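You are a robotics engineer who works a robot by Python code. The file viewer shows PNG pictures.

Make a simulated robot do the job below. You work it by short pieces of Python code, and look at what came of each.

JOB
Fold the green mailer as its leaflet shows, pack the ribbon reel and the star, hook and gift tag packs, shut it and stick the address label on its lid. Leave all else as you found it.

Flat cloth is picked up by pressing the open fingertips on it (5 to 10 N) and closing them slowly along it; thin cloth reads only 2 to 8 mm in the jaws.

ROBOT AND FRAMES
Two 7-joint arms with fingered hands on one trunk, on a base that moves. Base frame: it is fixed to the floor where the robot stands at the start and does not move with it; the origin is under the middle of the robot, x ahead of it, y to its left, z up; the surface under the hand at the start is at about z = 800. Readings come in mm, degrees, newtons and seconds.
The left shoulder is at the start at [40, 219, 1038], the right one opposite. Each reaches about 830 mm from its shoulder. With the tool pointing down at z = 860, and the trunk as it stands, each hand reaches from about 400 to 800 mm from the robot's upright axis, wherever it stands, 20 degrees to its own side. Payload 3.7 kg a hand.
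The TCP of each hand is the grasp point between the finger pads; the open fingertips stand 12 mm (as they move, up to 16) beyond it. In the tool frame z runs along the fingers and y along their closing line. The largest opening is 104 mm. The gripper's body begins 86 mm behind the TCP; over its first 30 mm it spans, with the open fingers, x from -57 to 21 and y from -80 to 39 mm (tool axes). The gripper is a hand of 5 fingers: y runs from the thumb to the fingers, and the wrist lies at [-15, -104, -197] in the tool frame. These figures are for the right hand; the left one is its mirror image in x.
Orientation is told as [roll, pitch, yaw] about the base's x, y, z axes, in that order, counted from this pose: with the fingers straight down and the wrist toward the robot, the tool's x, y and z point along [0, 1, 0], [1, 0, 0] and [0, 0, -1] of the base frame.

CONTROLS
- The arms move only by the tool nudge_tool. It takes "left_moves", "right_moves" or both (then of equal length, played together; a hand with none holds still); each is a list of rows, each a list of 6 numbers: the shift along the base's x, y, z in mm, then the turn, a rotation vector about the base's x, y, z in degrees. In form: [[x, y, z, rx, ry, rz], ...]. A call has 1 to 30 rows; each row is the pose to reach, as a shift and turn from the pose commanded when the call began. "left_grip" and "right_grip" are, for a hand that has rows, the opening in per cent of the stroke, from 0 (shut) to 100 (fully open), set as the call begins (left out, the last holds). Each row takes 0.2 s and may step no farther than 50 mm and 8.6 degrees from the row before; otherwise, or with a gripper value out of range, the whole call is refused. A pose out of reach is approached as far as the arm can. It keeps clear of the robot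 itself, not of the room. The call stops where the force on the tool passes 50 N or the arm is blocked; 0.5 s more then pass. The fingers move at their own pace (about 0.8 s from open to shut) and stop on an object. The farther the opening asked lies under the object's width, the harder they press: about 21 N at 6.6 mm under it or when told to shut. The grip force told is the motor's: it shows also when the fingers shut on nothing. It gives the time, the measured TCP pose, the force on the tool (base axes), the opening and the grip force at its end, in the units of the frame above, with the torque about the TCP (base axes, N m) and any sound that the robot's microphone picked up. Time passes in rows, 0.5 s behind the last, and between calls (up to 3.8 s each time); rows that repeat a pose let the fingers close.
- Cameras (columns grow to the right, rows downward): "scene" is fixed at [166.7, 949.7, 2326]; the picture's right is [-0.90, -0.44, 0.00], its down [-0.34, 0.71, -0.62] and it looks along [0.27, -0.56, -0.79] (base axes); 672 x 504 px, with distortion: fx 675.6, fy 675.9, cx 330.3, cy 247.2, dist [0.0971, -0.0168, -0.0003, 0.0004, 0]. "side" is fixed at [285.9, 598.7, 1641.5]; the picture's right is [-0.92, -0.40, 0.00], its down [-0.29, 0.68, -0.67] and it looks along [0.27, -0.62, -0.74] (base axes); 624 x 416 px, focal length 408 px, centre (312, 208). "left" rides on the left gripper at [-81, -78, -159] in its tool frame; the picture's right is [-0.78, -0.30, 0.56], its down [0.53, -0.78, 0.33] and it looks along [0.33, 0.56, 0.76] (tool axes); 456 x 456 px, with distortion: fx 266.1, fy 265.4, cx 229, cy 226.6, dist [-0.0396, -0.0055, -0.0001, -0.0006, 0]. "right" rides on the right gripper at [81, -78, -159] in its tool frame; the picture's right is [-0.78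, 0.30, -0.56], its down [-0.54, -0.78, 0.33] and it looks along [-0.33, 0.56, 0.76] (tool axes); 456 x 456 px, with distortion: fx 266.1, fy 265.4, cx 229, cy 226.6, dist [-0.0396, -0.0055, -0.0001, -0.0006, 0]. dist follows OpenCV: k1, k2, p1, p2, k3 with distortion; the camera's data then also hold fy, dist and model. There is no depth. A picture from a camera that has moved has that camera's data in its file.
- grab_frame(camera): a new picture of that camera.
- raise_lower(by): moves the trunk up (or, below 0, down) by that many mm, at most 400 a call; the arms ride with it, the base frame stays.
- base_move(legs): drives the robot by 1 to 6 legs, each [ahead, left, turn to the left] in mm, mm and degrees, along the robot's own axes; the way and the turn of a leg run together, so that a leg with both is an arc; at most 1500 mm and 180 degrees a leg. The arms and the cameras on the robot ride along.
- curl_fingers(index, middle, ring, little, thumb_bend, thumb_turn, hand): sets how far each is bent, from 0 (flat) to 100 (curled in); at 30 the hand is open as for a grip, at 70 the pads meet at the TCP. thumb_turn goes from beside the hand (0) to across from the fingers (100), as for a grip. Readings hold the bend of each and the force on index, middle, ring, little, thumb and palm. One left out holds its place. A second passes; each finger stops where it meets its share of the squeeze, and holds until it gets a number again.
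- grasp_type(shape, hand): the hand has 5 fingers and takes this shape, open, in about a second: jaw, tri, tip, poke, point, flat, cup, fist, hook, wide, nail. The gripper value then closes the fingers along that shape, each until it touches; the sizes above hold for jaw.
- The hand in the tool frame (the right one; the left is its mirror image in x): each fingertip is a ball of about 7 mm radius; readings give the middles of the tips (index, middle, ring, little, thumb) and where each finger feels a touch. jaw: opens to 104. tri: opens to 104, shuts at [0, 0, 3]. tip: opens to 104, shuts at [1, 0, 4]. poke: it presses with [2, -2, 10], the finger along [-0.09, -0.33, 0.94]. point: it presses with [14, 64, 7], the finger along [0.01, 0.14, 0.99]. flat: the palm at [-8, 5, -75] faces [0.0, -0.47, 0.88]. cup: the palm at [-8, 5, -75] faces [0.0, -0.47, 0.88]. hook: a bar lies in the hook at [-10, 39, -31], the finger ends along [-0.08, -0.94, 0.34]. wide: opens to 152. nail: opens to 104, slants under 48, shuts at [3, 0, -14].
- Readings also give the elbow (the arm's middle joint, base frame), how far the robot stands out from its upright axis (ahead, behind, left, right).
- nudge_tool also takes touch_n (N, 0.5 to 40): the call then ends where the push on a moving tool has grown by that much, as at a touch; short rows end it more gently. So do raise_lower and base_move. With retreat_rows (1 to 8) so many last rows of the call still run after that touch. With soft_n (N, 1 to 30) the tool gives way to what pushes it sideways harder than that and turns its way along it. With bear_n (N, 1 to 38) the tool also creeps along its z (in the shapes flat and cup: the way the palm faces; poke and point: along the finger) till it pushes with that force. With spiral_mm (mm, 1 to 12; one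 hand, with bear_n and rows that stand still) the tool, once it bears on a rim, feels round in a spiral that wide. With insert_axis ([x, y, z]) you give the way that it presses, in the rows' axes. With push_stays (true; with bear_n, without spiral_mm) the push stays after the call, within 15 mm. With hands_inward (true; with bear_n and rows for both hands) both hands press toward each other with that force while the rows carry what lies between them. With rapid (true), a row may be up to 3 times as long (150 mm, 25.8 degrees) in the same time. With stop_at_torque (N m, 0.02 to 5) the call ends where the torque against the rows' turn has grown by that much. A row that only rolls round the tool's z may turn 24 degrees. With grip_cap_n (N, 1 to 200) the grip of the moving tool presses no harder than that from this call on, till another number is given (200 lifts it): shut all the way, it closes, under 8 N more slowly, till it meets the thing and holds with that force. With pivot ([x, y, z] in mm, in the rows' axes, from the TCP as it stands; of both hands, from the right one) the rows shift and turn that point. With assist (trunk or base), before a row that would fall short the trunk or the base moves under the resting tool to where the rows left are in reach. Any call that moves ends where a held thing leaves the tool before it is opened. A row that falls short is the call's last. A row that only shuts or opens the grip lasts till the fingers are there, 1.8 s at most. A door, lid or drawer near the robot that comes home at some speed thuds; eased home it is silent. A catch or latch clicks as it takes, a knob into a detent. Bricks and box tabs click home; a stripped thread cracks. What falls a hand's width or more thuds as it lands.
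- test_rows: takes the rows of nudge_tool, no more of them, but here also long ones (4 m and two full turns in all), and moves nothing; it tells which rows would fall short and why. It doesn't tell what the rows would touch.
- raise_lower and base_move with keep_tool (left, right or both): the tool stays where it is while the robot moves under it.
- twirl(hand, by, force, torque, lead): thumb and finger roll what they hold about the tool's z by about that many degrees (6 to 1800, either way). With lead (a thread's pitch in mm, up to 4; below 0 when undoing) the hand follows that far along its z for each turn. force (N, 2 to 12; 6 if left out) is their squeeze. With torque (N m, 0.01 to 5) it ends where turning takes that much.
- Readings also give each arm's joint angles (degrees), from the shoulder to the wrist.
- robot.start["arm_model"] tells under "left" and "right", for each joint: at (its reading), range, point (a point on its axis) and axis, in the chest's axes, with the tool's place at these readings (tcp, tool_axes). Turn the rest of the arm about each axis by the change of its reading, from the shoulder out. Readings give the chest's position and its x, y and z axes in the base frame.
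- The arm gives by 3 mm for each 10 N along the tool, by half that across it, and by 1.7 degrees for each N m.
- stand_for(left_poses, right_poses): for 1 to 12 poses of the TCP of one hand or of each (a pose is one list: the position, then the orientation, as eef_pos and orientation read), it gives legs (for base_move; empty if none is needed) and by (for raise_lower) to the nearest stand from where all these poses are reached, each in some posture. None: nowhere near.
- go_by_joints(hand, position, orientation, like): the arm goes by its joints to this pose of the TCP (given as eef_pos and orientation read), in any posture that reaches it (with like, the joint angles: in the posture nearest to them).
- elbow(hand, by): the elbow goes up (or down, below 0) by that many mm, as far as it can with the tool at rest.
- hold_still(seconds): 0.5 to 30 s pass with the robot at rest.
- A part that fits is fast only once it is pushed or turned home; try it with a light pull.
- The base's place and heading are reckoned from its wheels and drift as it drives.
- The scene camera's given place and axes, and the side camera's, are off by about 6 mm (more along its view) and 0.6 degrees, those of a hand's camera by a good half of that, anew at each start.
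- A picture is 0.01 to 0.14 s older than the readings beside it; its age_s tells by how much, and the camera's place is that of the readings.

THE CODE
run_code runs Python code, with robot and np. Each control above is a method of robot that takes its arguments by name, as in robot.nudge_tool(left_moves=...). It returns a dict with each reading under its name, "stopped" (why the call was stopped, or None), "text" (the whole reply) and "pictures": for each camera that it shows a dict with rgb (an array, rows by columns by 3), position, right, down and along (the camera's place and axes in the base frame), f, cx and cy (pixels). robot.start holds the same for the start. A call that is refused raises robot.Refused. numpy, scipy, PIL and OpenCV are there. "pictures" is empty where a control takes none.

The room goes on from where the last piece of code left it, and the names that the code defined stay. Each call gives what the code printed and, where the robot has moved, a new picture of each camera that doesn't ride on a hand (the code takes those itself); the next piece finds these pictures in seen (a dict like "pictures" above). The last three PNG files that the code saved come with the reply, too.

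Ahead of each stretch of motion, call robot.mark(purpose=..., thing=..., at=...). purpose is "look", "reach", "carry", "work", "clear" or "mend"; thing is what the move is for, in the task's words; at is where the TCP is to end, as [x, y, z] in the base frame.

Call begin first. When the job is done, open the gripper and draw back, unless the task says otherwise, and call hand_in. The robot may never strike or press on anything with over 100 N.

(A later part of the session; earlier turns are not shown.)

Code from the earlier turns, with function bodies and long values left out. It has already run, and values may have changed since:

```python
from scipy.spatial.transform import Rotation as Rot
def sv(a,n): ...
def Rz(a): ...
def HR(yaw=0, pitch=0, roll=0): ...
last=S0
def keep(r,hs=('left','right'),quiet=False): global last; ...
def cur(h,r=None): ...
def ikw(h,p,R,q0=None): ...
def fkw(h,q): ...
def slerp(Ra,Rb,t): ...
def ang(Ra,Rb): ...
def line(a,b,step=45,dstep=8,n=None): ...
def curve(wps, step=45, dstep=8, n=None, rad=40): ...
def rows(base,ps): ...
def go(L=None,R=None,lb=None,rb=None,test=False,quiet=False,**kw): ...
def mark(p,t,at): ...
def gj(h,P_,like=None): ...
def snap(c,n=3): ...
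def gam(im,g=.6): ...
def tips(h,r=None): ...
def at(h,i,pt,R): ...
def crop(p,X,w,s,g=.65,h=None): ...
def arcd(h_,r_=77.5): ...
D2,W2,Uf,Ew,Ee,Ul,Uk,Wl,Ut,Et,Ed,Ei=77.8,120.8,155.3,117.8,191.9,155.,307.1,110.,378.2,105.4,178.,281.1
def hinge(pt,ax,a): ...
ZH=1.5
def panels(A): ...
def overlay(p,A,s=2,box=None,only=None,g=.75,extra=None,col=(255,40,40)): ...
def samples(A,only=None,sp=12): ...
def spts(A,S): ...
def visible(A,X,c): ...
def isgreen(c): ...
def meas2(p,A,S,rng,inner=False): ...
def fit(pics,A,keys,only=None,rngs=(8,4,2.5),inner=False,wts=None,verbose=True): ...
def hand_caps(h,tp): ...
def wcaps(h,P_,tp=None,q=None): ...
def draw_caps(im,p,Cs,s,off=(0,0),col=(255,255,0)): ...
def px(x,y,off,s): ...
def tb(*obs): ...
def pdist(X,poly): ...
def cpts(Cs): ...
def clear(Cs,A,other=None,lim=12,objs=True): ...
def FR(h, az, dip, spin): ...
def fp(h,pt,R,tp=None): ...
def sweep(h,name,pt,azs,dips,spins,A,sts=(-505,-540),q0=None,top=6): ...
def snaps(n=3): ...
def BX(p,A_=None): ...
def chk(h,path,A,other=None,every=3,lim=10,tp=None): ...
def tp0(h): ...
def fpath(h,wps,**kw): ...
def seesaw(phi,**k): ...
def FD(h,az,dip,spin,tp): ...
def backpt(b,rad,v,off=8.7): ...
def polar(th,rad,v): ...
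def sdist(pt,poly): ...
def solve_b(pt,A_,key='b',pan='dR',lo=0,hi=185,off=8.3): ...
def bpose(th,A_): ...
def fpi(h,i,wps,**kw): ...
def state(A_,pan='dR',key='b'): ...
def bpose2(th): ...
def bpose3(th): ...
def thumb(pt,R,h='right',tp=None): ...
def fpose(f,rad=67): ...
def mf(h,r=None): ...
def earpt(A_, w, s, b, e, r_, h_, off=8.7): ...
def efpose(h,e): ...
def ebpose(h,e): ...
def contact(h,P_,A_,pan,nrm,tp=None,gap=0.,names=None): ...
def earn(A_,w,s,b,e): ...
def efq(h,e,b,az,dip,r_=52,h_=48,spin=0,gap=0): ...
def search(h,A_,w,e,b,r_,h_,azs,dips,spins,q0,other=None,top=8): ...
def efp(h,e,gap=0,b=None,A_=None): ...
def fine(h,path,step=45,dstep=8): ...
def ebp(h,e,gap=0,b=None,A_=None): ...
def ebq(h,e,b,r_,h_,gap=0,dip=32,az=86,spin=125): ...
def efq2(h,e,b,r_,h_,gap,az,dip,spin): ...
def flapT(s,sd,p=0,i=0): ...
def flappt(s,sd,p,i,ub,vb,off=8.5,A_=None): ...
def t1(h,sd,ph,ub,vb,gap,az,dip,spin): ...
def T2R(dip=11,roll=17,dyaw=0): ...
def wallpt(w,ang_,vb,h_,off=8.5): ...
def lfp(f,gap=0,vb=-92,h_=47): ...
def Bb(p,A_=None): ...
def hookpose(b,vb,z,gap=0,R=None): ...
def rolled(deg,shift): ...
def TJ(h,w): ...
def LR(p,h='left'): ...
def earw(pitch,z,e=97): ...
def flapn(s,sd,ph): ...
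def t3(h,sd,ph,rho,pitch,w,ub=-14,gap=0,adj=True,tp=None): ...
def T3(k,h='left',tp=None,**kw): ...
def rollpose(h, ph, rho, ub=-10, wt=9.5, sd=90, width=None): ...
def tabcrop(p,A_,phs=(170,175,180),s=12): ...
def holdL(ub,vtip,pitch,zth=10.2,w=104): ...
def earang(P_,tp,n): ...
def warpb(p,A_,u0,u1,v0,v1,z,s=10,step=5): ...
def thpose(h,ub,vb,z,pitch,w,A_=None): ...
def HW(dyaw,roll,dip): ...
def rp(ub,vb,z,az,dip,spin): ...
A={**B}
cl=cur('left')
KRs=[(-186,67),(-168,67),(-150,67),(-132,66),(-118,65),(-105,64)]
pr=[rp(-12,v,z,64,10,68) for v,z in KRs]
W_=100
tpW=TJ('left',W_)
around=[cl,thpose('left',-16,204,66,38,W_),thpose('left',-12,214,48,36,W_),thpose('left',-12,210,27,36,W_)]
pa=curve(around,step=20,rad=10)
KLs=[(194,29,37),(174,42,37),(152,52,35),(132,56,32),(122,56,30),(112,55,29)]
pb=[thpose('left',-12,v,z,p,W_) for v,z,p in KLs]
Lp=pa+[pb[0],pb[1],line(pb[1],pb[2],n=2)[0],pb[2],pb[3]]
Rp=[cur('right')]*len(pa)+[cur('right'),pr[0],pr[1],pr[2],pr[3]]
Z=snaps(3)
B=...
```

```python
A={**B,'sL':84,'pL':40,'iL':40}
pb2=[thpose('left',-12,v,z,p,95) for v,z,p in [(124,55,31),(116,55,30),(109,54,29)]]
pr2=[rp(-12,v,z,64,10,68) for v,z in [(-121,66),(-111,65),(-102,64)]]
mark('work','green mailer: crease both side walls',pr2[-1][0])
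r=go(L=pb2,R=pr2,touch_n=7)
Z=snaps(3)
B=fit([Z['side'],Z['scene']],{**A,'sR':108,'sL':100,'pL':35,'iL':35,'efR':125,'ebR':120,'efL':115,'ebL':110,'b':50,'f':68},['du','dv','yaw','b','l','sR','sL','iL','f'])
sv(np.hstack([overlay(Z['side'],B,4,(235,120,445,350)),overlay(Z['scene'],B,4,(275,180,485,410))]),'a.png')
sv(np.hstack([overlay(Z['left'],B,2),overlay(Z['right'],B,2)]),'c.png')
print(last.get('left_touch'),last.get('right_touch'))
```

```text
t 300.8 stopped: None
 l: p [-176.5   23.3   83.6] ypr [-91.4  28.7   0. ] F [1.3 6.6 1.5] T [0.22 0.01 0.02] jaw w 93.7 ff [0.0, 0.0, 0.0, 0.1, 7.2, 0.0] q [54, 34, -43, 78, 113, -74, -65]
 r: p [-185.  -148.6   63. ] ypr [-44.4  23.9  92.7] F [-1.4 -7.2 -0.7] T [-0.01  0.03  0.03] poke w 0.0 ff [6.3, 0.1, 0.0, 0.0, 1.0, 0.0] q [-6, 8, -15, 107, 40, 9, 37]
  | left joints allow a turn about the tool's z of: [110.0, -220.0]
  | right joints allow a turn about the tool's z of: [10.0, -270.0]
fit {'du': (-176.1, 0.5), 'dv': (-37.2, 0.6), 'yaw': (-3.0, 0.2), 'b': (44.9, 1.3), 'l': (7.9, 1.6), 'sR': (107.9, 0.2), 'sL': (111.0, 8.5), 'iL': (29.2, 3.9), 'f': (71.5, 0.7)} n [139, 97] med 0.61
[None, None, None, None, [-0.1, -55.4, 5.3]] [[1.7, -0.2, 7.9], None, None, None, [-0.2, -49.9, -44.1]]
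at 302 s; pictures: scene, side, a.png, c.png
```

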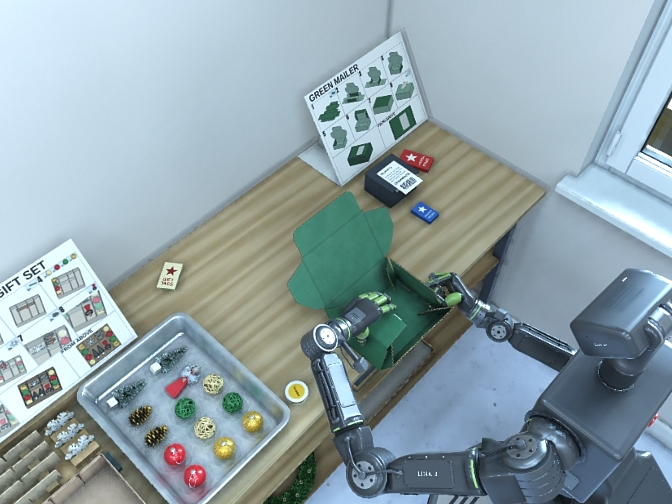

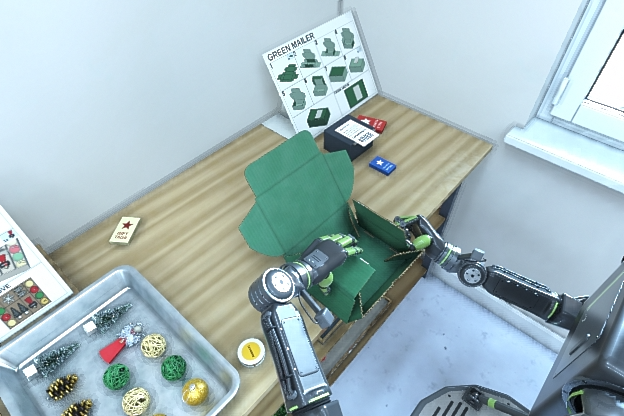

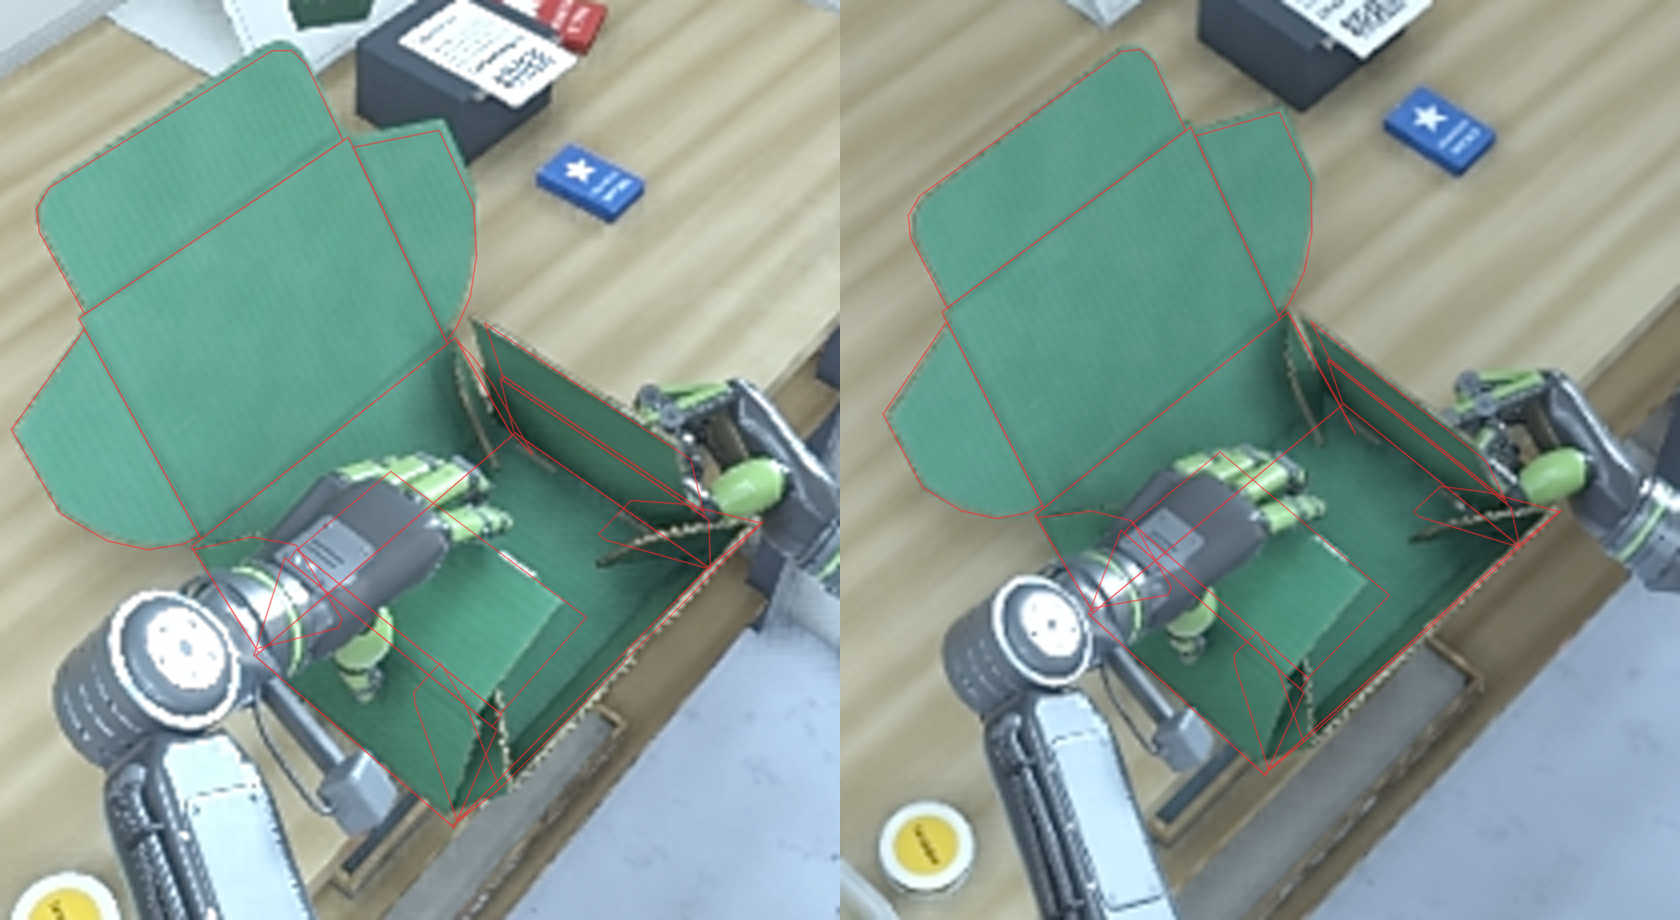

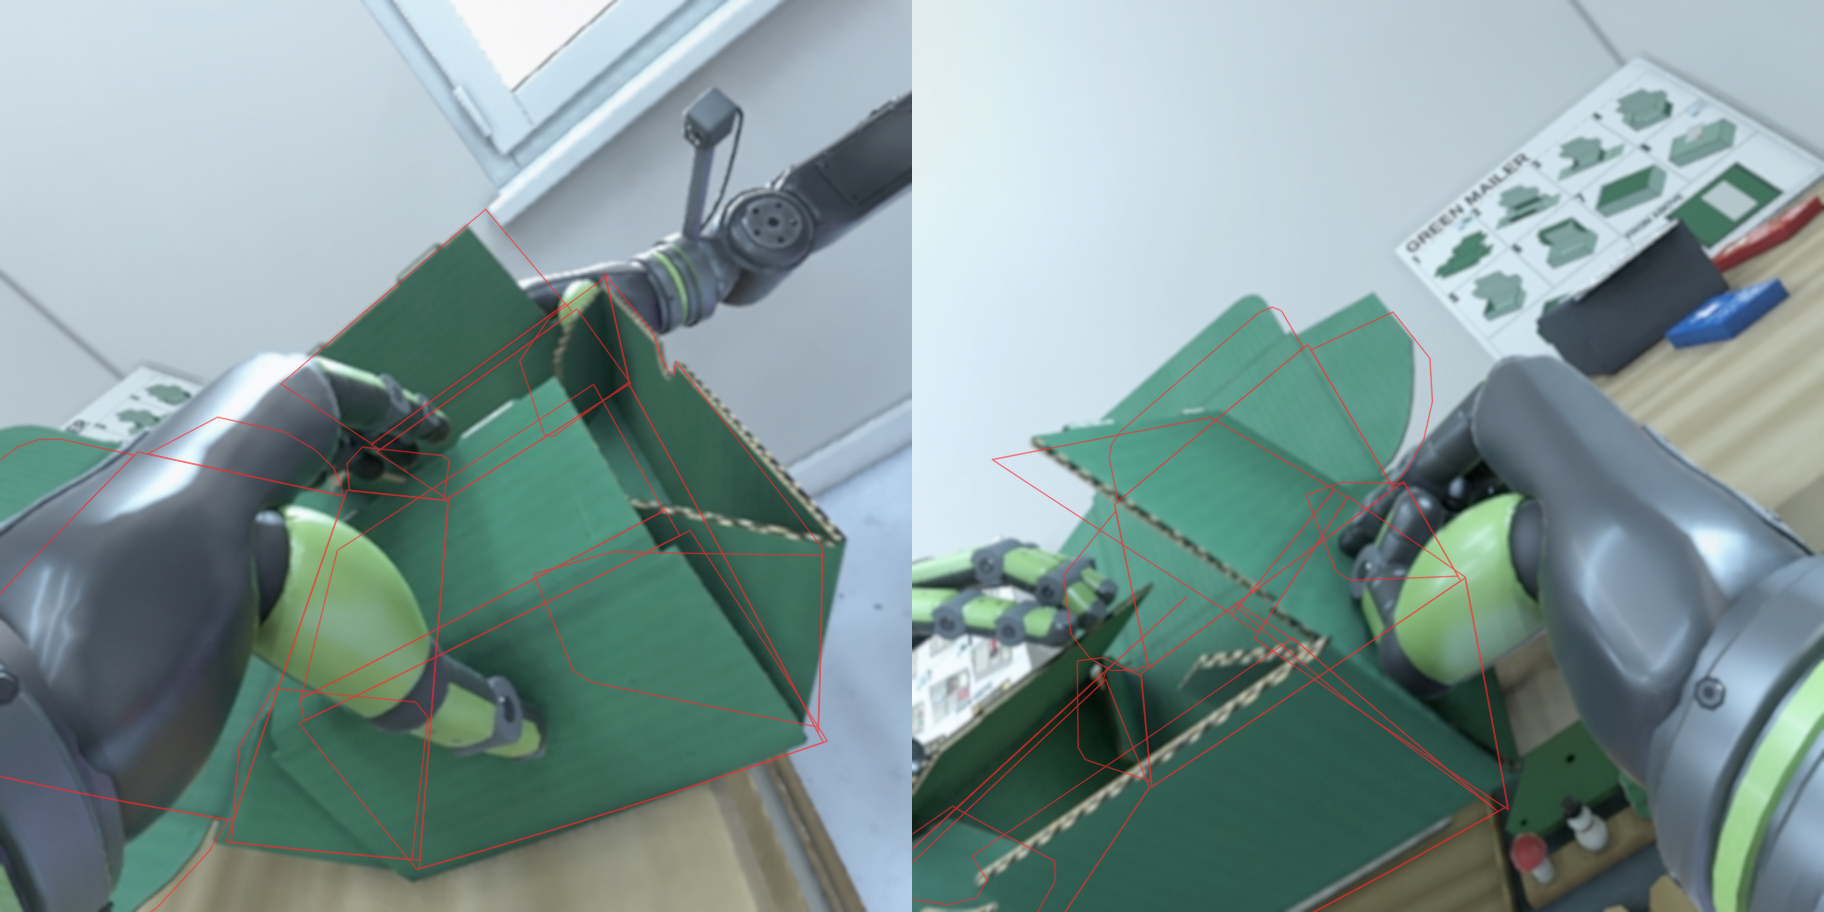

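```python
A={**A,'du':-170,'dv':-40,'yaw':-2.5,'b':52,'l':0,'f':66}
cl=cur('left');cr=cur('right')
Lp=[thpose('left',-12,v,z,p,95) for v,z,p in [(124,55,30),(142,55,32),(162,55,34),(178,55,36),(186,57,36)]]
Rp=[rp(-12,v,z,64,10,68) for v,z in [(-118,65),(-140,66),(-166,67),(-200,70),(-240,80)]]+[rp(-8,-274,104,66,10,70),rp(0,-286,144,68,10,72),rp(10,-282,184,70,10,74)]
chk('right',Rp,{**A,'sR':53},every=1,lim=8)
mark('clear','green mailer, side walls',Rp[-1][0])
r=go(L=Lp,R=fine('right',Rp,step=48))
Z=snaps(3)
S={**A,'sR':53,'sL':50,'pL':50,'iL':50,'efR':80,'ebR':80,'efL':76,'ebL':76}
B=fit([Z['side'],Z['scene']],S,['du','dv','yaw','b','l','sR','sL','iL','f','efR','ebR'])
sv(np.hstack([overlay(Z['side'],B,4,(235,120,445,350)),overlay(Z['scene'],B,4,(275,180,485,410))]),'a.png')
sv(np.hstack([overlay(Z['left'],B,2),overlay(Z['right'],B,2)]),'c.png')
```

```text
r 0 [-188. -161.   63.] e0 m33 [-6, 10, -16, 107, 48, 10, 31] {'t1-sR': -13.7, 'i1-iR': -9.7, 'm1-pR': -8.6, 'm1-sR': -6.2, 'm1-iR': -6.2, 'm3-sR': -5.9, 'r2-sR': -5.5}
r 1 [-189. -183.   64.] e0 m36 [-6, 15, -16, 108, 54, 12, 29] {'t2-sR': -10.2, 't1-sR': -9.0, 'i2-iR': -8.9, 't3-pR': -7.9, 'i1-iR': -6.8, 't1-pR': -6.6, 't3-iR': -5.7}
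r 2 [-190. -209.   65.] e0 m36 [-6, 20, -16, 108, 59, 14, 30] {'i3-iR': -7.9, 'i3-pR': -7.8, 't2-pR': -3.7, 't2-sR': -3.4, 'i3-sR': -2.3, 't3-pR': -1.9, 't3-sR': -1.6}
r 3 [-192. -243.   68.] e0 m36 [-7, 27, -15, 108, 61, 16, 34] {}
r 4 [-194. -283.   78.] e0 m35 [-8, 34, -12, 109, 62, 18, 40] {}
r 5 [-191. -317.  102.] e0 m33 [-9, 40, -7, 111, 64, 14, 47] {}
r 6 [-183. -329.  142.] e0 m30 [-7, 39, 1, 114, 65, 1, 49] {}
r 7 [-173. -325.  182.] e0 m27 [-1, 31, 9, 117, 62, -16, 51] {}
t 304.2 stopped: None
 l: p [-177.2  100.5   91.2] ypr [-92.8  36.5   0.1] F [ 0.2 -0.8 -0.2] T [-0.03 -0.02  0.01] jaw w 94.5 ff [0.0, 0.0, 0.1, 0.0, 0.0, 0.1] q [51, 38, -35, 69, 123, -85, -76]
 r: p [-172.7 -323.3  181.8] ypr [-39.8  18.1  90.9] F [ 0.1 -1.2 -0.1] T [-0.03 -0.01 -0.01] poke w 0.0 ff [0.0, 0.1, 0.0, 0.1, 0.1, 0.1] q [-2, 34, 6, 118, 54, -13, 61]
  | left joints allow a turn about the tool's z of: [90.0, -240.0]
  | right joints allow a turn about the tool's z of: [140.0, -360.0]
fit {'du': (-172.2, 0.6), 'dv': (-39.1, 0.6), 'yaw': (-2.6, 0.1), 'b': (54.7, 1.4), 'l': (-2.5, 1.7), 'sR': (53.0, 0.8), 'sL': (50.5, 0.6), 'iL': (50.0, 9.0), 'f': (68.8, 0.5), 'efR': (83.6, 7.0), 'ebR': (62.1, 3.8)} n [149, 118] med 0.36
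at 304 s; pictures: scene, side, a.png, c.png
```

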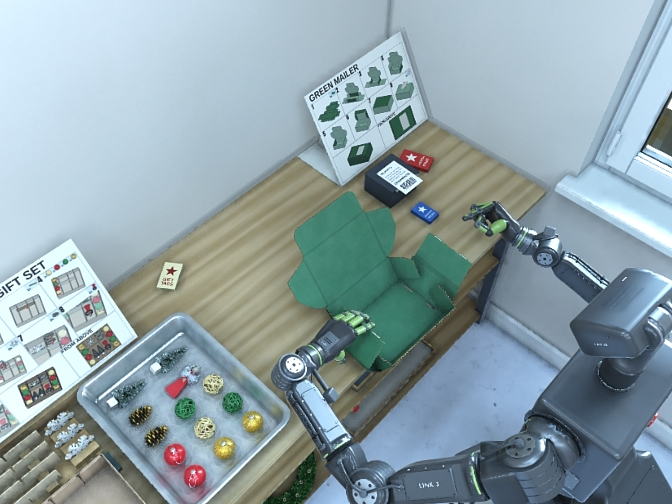

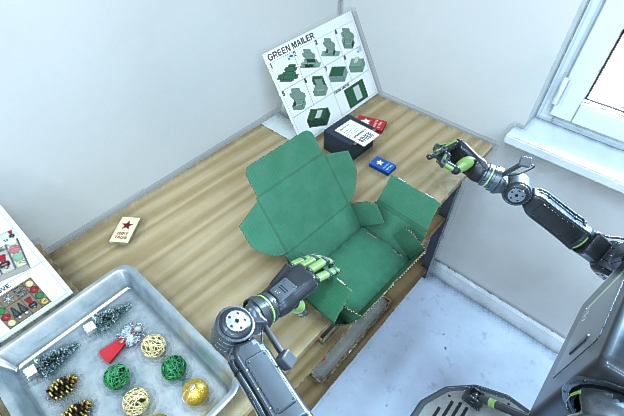

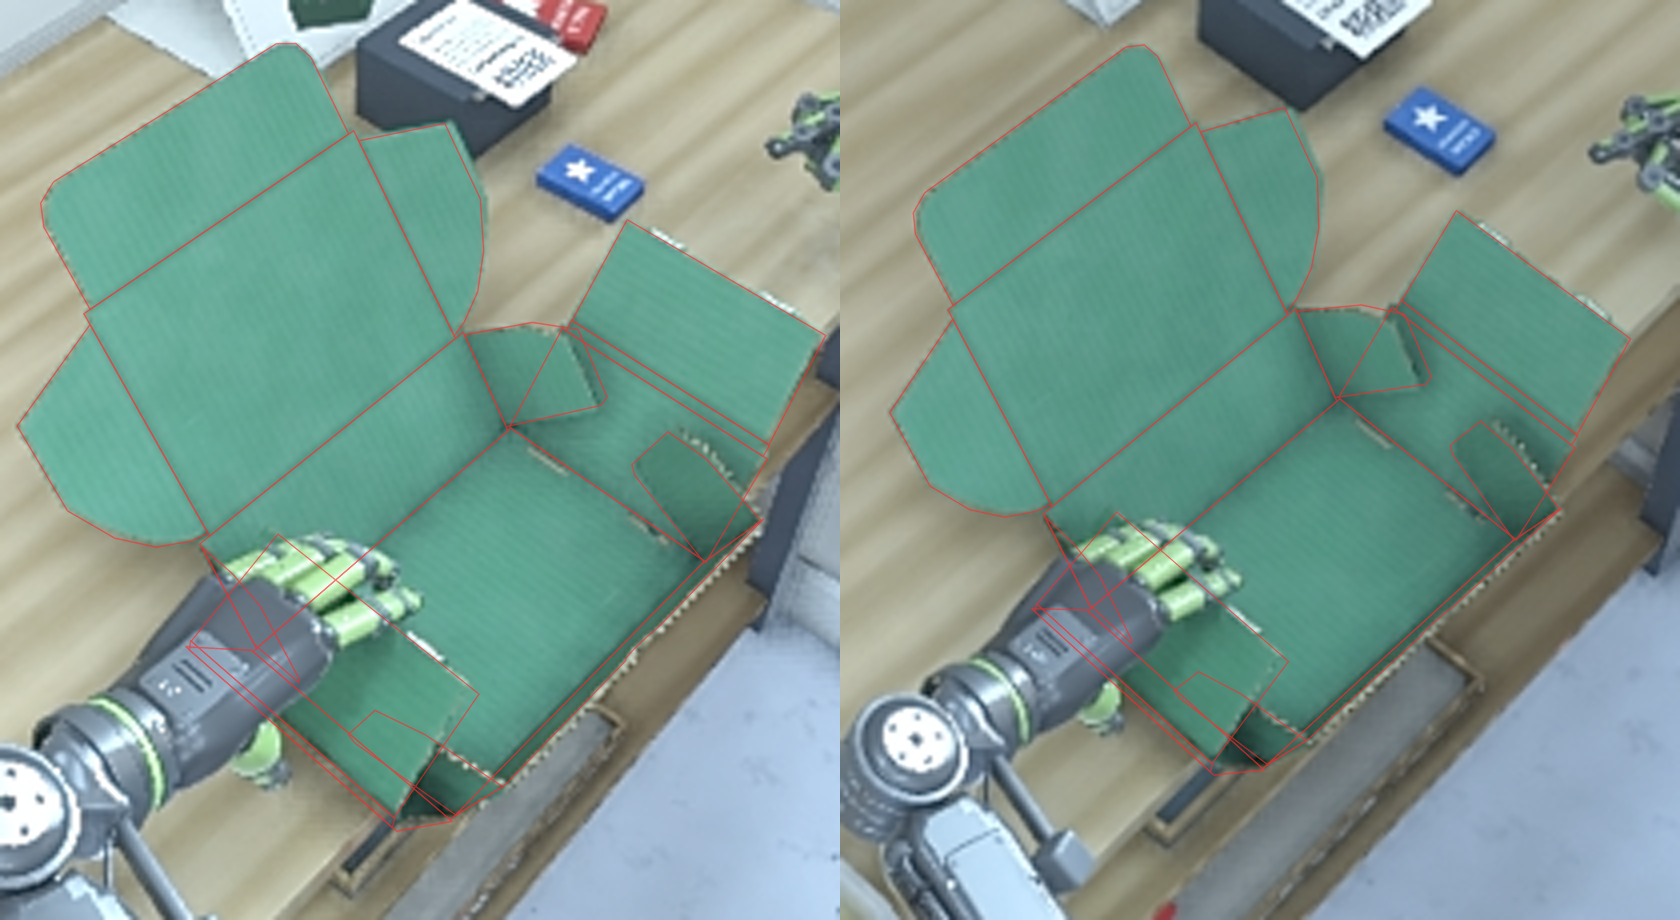

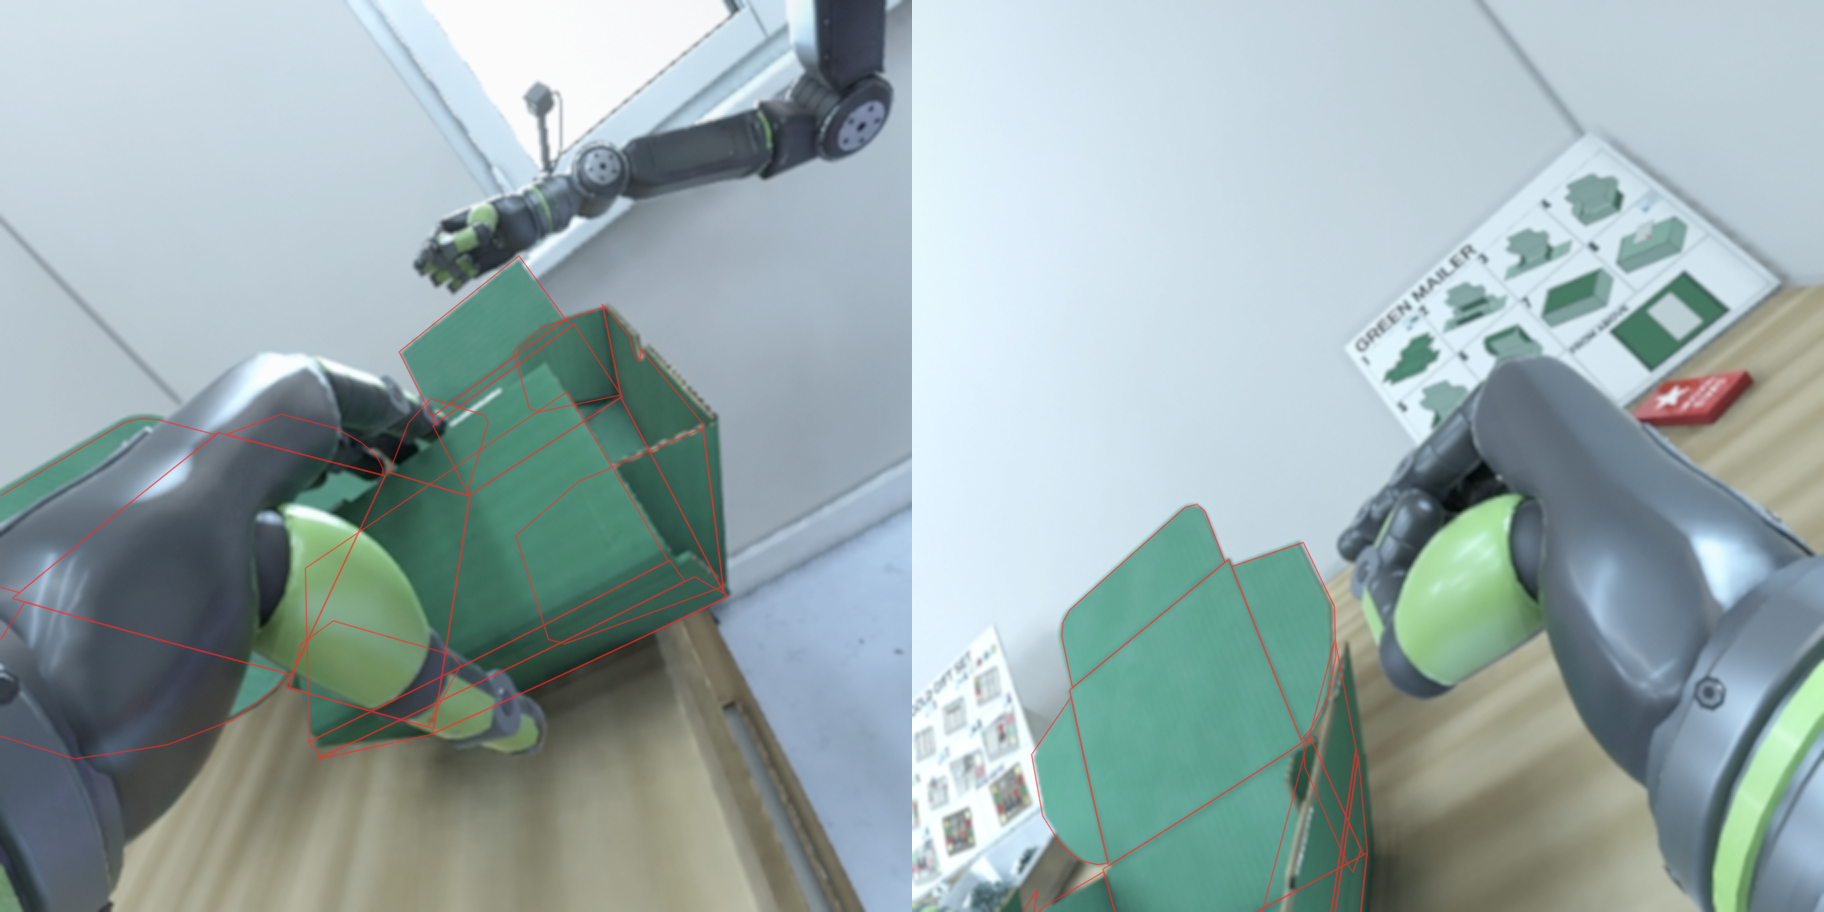

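```python
A={**B,'efR':71,'ebR':68,'pL':51,'iL':51}
def lidpose(th,h_=268,vb=-78,gam_=-12,tw=0,A_=None,hand='right'):
    s=1 if hand=='right' else -1
    t=np.radians(th); d=np.array([np.cos(t),0,np.sin(t)]); t2=np.radians(th+tw); d2=np.array([np.cos(t2),0,np.sin(t2)]); n=np.array([np.sin(t2),0,-np.cos(t2)])
    z=np.cos(np.radians(gam_))*np.array([0,s*1.,0])+np.sin(np.radians(gam_))*d2
    R=Rz((A_ or A)['yaw'])@np.stack([np.cross(n,z),n,z],1)
    return (BX(np.array([D2,s*vb,ZH])+h_*d,A_),R)
P=panels(A)['t']; e=Bb(P[0]);e2=Bb(P[1]); m_=(e*.25+e2*.75); th0=np.degrees(np.arctan2(m_[2]-ZH,m_[0]-D2)); print('lid angle',th0)
cr=cur('right')
pre=lidpose(th0,272,-150,tw=4); G=lidpose(th0,268,-78,tw=4)
pa=curve([cr,(pre[0]+[-70,-30,25],slerp(cr[1],pre[1],.75)),pre,G],rad=35)
chk('right',pa,A,every=1,lim=12,tp=TJ('right',60))
arc=[lidpose(t,268,-78,tw=3) for t in np.linspace(th0,91,7)[1:]]
chk('right',pa+arc,None,every=3,lim=12,tp=TJ('right',3))
print(go(R=pa+arc,test=True))
```

```text
lid angle 52.937905666080304
r 0 [-147. -309.  191.] e0 m29 [7, 34, 4, 115, 56, -25, 64] {}
r 1 [-121. -294.  201.] e0 m34 [16, 35, 0, 110, 58, -34, 66] {}
r 2 [ -96. -280.  211.] e0 m40 [26, 36, -5, 104, 62, -41, 68] {}
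r 3 [ -70. -265.  220.] e0 m48 [36, 36, -11, 96, 67, -47, 69] {}
r 4 [ -44. -251.  230.] e0 m58 [47, 35, -17, 86, 73, -53, 67] {}
r 5 [ -18. -236.  237.] e0 m55 [57, 32, -23, 73, 79, -58, 64] {}
r 6 [  11. -222.  236.] e0 m49 [68, 26, -26, 54, 84, -64, 57] {}
r 7 [  44. -206.  225.] e1 m6 [87, 12, -17, 8, 77, -70, 34] {}
r 8 [  62. -170.  217.] e29 m1 [89, 7, -23, 3, 82, -70, 35] {}
r 9 [  63. -128.  215.] e26 m2 [88, 4, -29, 4, 87, -66, 38] {}
r 0 [-147. -309.  191.] e0 m29 [7, 34, 4, 115, 56, -25, 64] {}
r 3 [ -70. -265.  220.] e0 m48 [36, 36, -11, 96, 67, -47, 69] {}
r 6 [  11. -222.  236.] e0 m49 [68, 26, -26, 54, 84, -64, 57] {}
r 9 [  63. -128.  215.] e26 m2 [88, 4, -29, 4, 87, -66, 38] {}
r 12 [ -15. -124.  256.] e714 m1 [169, -22, -24, 3, 90, -101, -171] {}
r 15 [-103. -120.  269.] e623 m1 [169, -22, -29, 3, 86, -103, -171] {}
right hand would fall short: row 9, 10 (row 9: the arm is stretched; short by 40.0 mm and 4.0 degrees; another posture of the arm reaches the last pose; with assist the robot looks for a place from which the rows are in reach)
right fingertips at the last pose, as now bent (base frame): [[459.0, -48.0, 1071.0], [438.0, -95.0, 1070.0], [432.0, -105.0, 1056.0], [429.0, -113.0, 1046.0], [441.0, -87.0, 1084.0]]
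at 304 s; pictures: scene, side
```

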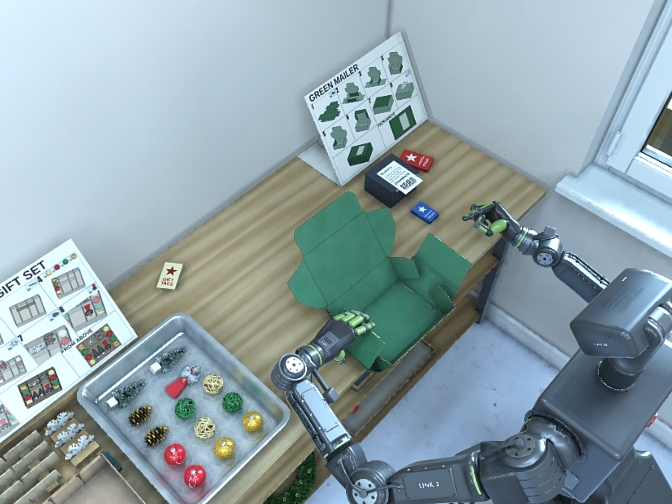

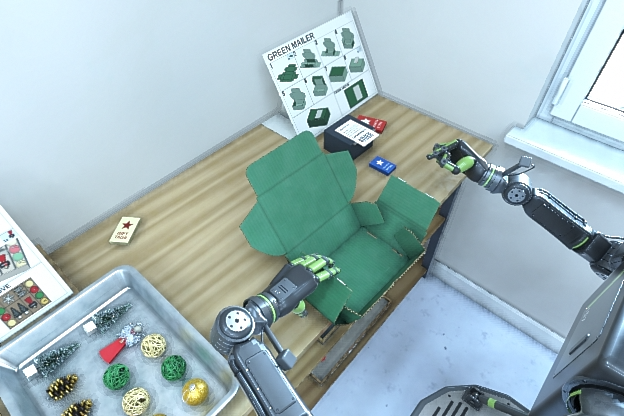

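```python
def lidpose2(th,h_,vb,off=0,tw=0,yw=0,gam_=-10):
    p,R=lidpose(th,h_,vb,gam_,tw); t=np.radians(th+tw); d=Rz(A['yaw'])@np.array([np.cos(t),0,np.sin(t)])
    R=Rot.from_rotvec(d*np.radians(-yw)).as_matrix()@R
    t=np.radians(th); n=Rz(A['yaw'])@np.array([np.sin(t),0,-np.cos(t)])
    return (p-n*off,R)
tp70=TJ('right',76)
pre=lidpose2(th0,266,-135,24,14,16); G=lidpose2(th0,264,-68,24,14,16)
pa=curve([cr,(pre[0]+[-60,-40,15],slerp(cr[1],pre[1],.75)),pre,G],rad=30)
chk('right',pa,A,every=1,lim=14,tp=tp70)
arc=[lidpose2(t,h_,vb,0,tw,yw) for t,h_,vb,tw,yw in [(60,266,-72,9,12),(63,267,-76,7,8),(67,267,-78,5,4),(72,267,-78,4,2),(78,266,-78,3,0),(84,264,-78,3,0),(89,263,-78,3,0)]]
print(go(R=pa+arc,test=True))
q=last['right_joint angles']
for P_ in pa+arc: q,e,m,pts=ikw('right',*P_,q)
print(q.round(),m,pts[3].round())
```

```text
r 0 [-141. -303.  195.] e0 m29 [9, 30, 5, 115, 51, -29, 65] {}
r 1 [-109. -282.  207.] e0 m33 [20, 29, 1, 111, 49, -40, 70] {}
r 2 [ -77. -261.  220.] e0 m40 [31, 29, -5, 104, 49, -48, 75] {}
r 3 [ -45. -241.  233.] e0 m49 [42, 30, -13, 95, 53, -53, 78] {}
r 4 [ -12. -219.  239.] e0 m52 [54, 29, -21, 83, 59, -55, 79] {}
r 5 [  22. -195.  233.] e0 m48 [63, 25, -29, 68, 66, -56, 75] {}
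r 6 [  41. -159.  228.] e0 m44 [69, 21, -35, 58, 69, -54, 75] {'i3-t': 12.8}
r 7 [  42. -117.  227.] e0 m41 [71, 18, -41, 58, 67, -51, 81] {'i2-t': -1.5, 'i1-t': -0.2, 'i3-t': 6.4, 'l3-t': 12.6, 'l2-l': 12.9, 'l3-l': 13.1, 'l1-dR': 13.4}
every row is in reach
right fingertips at the last pose, as now bent (base frame): [[467.0, -51.0, 1066.0], [447.0, -98.0, 1064.0], [441.0, -107.0, 1049.0], [437.0, -115.0, 1039.0], [450.0, -90.0, 1078.0]]
[ 50.  30. -27.  94.  77. -45.  61.] 50.19231109177862 [-427. -427.  123.]
at 304 s; pictures: scene, side
```

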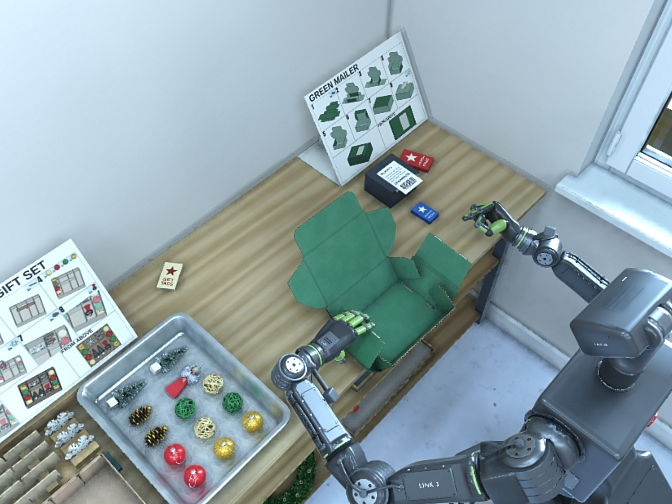

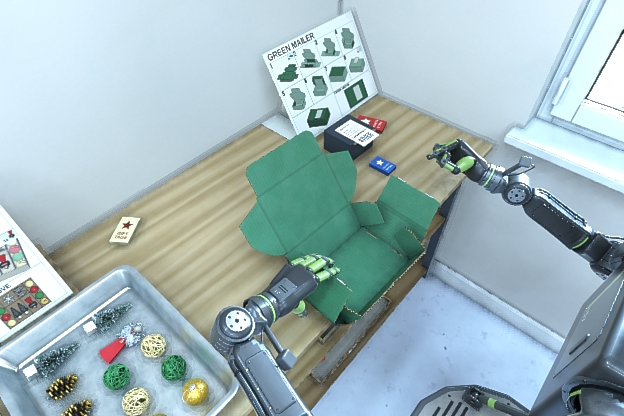

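```python
def cpose(ub,vb,z,psi,pitch,w=94,roll=0):
    return fp('left',BX([ub,vb,z]),HR(A['yaw']+psi,pitch,roll),TJ('left',w)[4])
tp94=TJ('left',94)
cl=cur('left')
c1=cpose(-50,190,62,-125,27); c2=cpose(-66,186,52,-150,16); c3=cpose(-66,183,42,-152,2)
pl=curve([cl,c1,c2,c3],step=40,rad=15)
Aup={**A,'b':87,'l':4}
chk('left',pl,A,every=1,lim=12,tp=tp94)
print('with lid up'); 
seq=[(c3,69,51),(cpose(-64,172,42,-141,2),78,56),(cpose(-62,158,42,-131,2),89,62),(cpose(-62,143,44,-129,3),89,75),(cpose(-62,129,46,-129,4),89,90),(cpose(-60,129,58,-122,20),83,90),(cpose(-40,129,58,-102,24),83,90)]
q=last['left_joint angles']
for P_ in pl: q,e,m,_=ikw('left',*P_,q)
for P_,f_,s_ in seq:
    q,e,m,_=ikw('left',*P_,q); print(f_,s_,round(m),np.array([Bb(P_[0]+P_[1]@t) for t in tp94[2:4]]).round().tolist(),clear(wcaps('left',P_,tp94,q),{**Aup,'f':f_,'sL':s_,'efL':88,'ebL':88},lim=8))
```

```text
l 0 [-191.  104.   91.] e0 m21 [52, 35, -33, 66, 120, -94, -78] {'i3-iL': 7.0, 't3-sL': 7.3, 't3-pL': 7.3, 'm3-iL': 7.5, 'r3-iL': 11.4, 't3-iL': 11.5}
l 1 [-205.  107.   91.] e0 m17 [57, 36, -40, 64, 124, -98, -82] {'i3-iL': 4.2, 'm3-iL': 5.1, 't3-sL': 9.5, 't3-pL': 9.5, 'r3-iL': 10.2}
l 2 [-218.  110.   90.] e0 m13 [61, 36, -48, 62, 127, -102, -86] {'m3-iL': 2.3, 'i3-iL': 3.5, 'r3-iL': 8.4, 't3-sL': 11.1, 't3-pL': 11.1}
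l 3 [-232.  113.   90.] e0 m10 [65, 37, -56, 62, 130, -105, -90] {'m3-iL': 3.7, 'r3-iL': 5.9, 't3-sL': 11.9, 't3-pL': 11.9}
l 4 [-244.  116.   87.] e0 m7 [70, 37, -64, 62, 132, -108, -95] {'r3-iL': 8.3}
l 5 [-254.  119.   83.] e0 m6 [73, 37, -71, 64, 133, -109, -100] {'t3-sL': 11.8, 't3-pL': 11.8}
l 6 [-263.  122.   77.] e0 m5 [77, 36, -78, 66, 133, -110, -105] {'t3-sL': 11.2, 't3-pL': 11.2}
l 7 [-272.  124.   70.] e0 m6 [80, 37, -84, 70, 132, -109, -109] {'t3-sL': 9.6, 't3-pL': 9.6, 't3-iL': 11.9}
l 8 [-277.  125.   59.] e0 m10 [82, 38, -87, 77, 128, -105, -110] {'t3-sL': 7.3, 't3-pL': 7.3, 't2-pL': 7.7, 't2-iL': 7.7, 't3-iL': 9.1, 't2-sL': 9.4}
l 9 [-279.  123.   47.] e0 m15 [83, 40, -89, 84, 122, -100, -108] {'t2-pL': 3.3, 't2-sL': 3.7, 't2-iL': 3.8, 't3-sL': 4.5, 't3-pL': 4.5, 't3-iL': 6.0}
with lid up
69 51 15 [[-150.0, 107.0, 48.0], [-140.0, 95.0, 66.0]] {'t2-pL': 3.8, 't2-sL': 4.0, 't2-iL': 4.4, 't3-sL': 5.0, 't3-pL': 5.0, 't3-iL': 6.7}
78 56 19 [[-132.0, 81.0, 48.0], [-120.0, 72.0, 66.0]] {'t2-sL': -3.3, 't2-pL': -3.3, 't2-iL': -1.8, 't3-sL': -1.5, 't3-pL': -1.5, 't3-iL': 2.7}
89 62 24 [[-113.0, 57.0, 48.0], [-100.0, 49.0, 66.0]] {'t2-pL': -10.2, 't2-sL': -9.7, 't2-iL': -9.3, 't3-sL': -7.9, 't3-pL': -5.4, 't3-iL': 2.0}
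89 75 25 [[-109.0, 40.0, 52.0], [-96.0, 33.0, 70.0]] {'t2-sL': -10.1, 't2-pL': -9.9, 't2-iL': -7.6, 't3-sL': -6.2, 't3-pL': -1.3, 't3-iL': 6.1, 'l3-f': 7.6}
89 90 25 [[-109.0, 26.0, 55.0], [-95.0, 20.0, 74.0]] {'t2-sL': -5.0, 't2-pL': -5.0, 't2-efL': -2.0, 't3-sL': -1.9, 't2-iL': 0.2, 't3-efL': 0.6, 't3-pL': 1.6}
83 90 20 [[-91.0, 27.0, 97.0], [-73.0, 27.0, 114.0]] {'t3-sL': -0.2, 't3-efL': 1.9, 't2-sL': 2.5, 't2-pL': 2.5, 't3-pL': 2.9, 't2-efL': 4.5, 't2-iL': 7.9}
83 90 29 [[-33.0, 26.0, 104.0], [-17.0, 32.0, 120.0]] {'t3-sL': -0.2, 't3-efL': 1.2, 't2-sL': 4.0, 't2-pL': 4.0, 't3-pL': 4.1, 't2-efL': 5.2}
at 304 s; pictures: none, as the robot has not moved
```

```python
c1=cpose(-52,190,62,-122,24); c2=cpose(-68,188,54,-141,12); c3=cpose(-68,186,40,-141,1)
pl=curve([cl,c1,c2,c3],step=40,rad=12)
chk('left',pl,A,every=2,lim=8,tp=tp94)
pre=lidpose2(th0,266,-140,17,12,13); G=lidpose2(th0,264,-70,17,12,13)
pa=curve([cr,(pre[0]+[-60,-40,15],slerp(cr[1],pre[1],.75)),pre],rad=30,n=len(pl))
print(go(L=pl,R=pa+line(pre,G),test=True))
mark('reach','green mailer, lid',G[0])
keep(robot.grasp_type(shape='jaw',hand='right'),quiet=True)
r=go(L=pl,R=pa,right_grip=73)
print(last['right_fingertips'])
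Z=snaps(3)
B=fit([Z['side'],Z['scene'],Z['right']],A,['du','dv','yaw','b','l','t','sR','sL','f'])
sv(np.hstack([overlay(Z['left'],B,2),overlay(Z['right'],B,2)]),'c.png')
```

```text
l 0 [-192.  103.   90.] e0 m22 [52, 36, -33, 67, 120, -93, -77] {'i3-iL': 6.2, 'm3-iL': 6.9, 't3-sL': 7.2, 't3-pL': 7.2}
l 2 [-220.  108.   89.] e0 m16 [61, 38, -48, 66, 126, -99, -84] {'i3-iL': 0.5, 'm3-iL': 0.6, 'r3-iL': 7.1}
l 4 [-247.  114.   84.] e0 m12 [69, 39, -63, 68, 130, -103, -92] {}
l 6 [-268.  119.   72.] e0 m12 [76, 40, -77, 74, 129, -103, -99] {}
l 8 [-276.  117.   44.] e0 m20 [79, 42, -83, 86, 120, -95, -98] {'t2-pL': 4.8, 't2-sL': 4.9, 't2-iL': 5.3, 't3-sL': 6.5, 't3-pL': 6.5}
every row is in reach
left fingertips at the last pose, as now bent (base frame): [[312.0, 214.0, 843.0], [317.0, 198.0, 842.0], [322.0, 183.0, 845.0], [329.0, 168.0, 865.0], [423.0, 245.0, 842.0]]
right fingertips at the last pose, as now bent (base frame): [[604.0, -94.0, 1024.0], [573.0, -135.0, 1028.0], [560.0, -140.0, 1017.0], [550.0, -146.0, 1009.0], [584.0, -131.0, 1039.0]]
t 307.6 stopped: None
 l: p [-275.2  118.    45.3] ypr [-1.435e+02  1.100e+00 -1.000e-01] F [ 0.3 -0.5 -0.3] T [0.04 0.01 0.02] jaw w 94.5 ff [0.0, 0.0, 0.1, 0.1, 0.0, 0.0] q [69, 40, -67, 87, 112, -103, -94]
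 r: p [  45.2 -188.6  224.1] ypr [-16.5 -24.5  74.2] F [ 0.2  0.4 -0.1] T [-0.01 -0.   -0.03] jaw w 77.6 ff [0.0, 0.1, 0.0, 0.1, 0.0, 0.1] q [69, 16, -20, 50, 65, -64, 63]
  | left joints allow a turn about the tool's z of: [100.0, -230.0]
  | right joints allow a turn about the tool's z of: [30.0, -60.0]
[[6.2, 44.3, 4.3], [-11.4, 45.6, 3.8], [-27.5, 46.3, -0.2], [-43.5, 46.1, -14.3], [0.2, -46.0, 3.8]]
fit {'du': (-171.6, 0.5), 'dv': (-39.4, 0.4), 'yaw': (-2.7, 0.1), 'b': (55.6, 0.8), 'l': (-4.0, 1.2), 't': (2.8, 1.2), 'sR': (53.0, 0.6), 'sL': (50.3, 1.0), 'f': (68.6, 0.5)} n [106, 102, 37] med 0.31
at 308 s; pictures: scene, side, c.png
```

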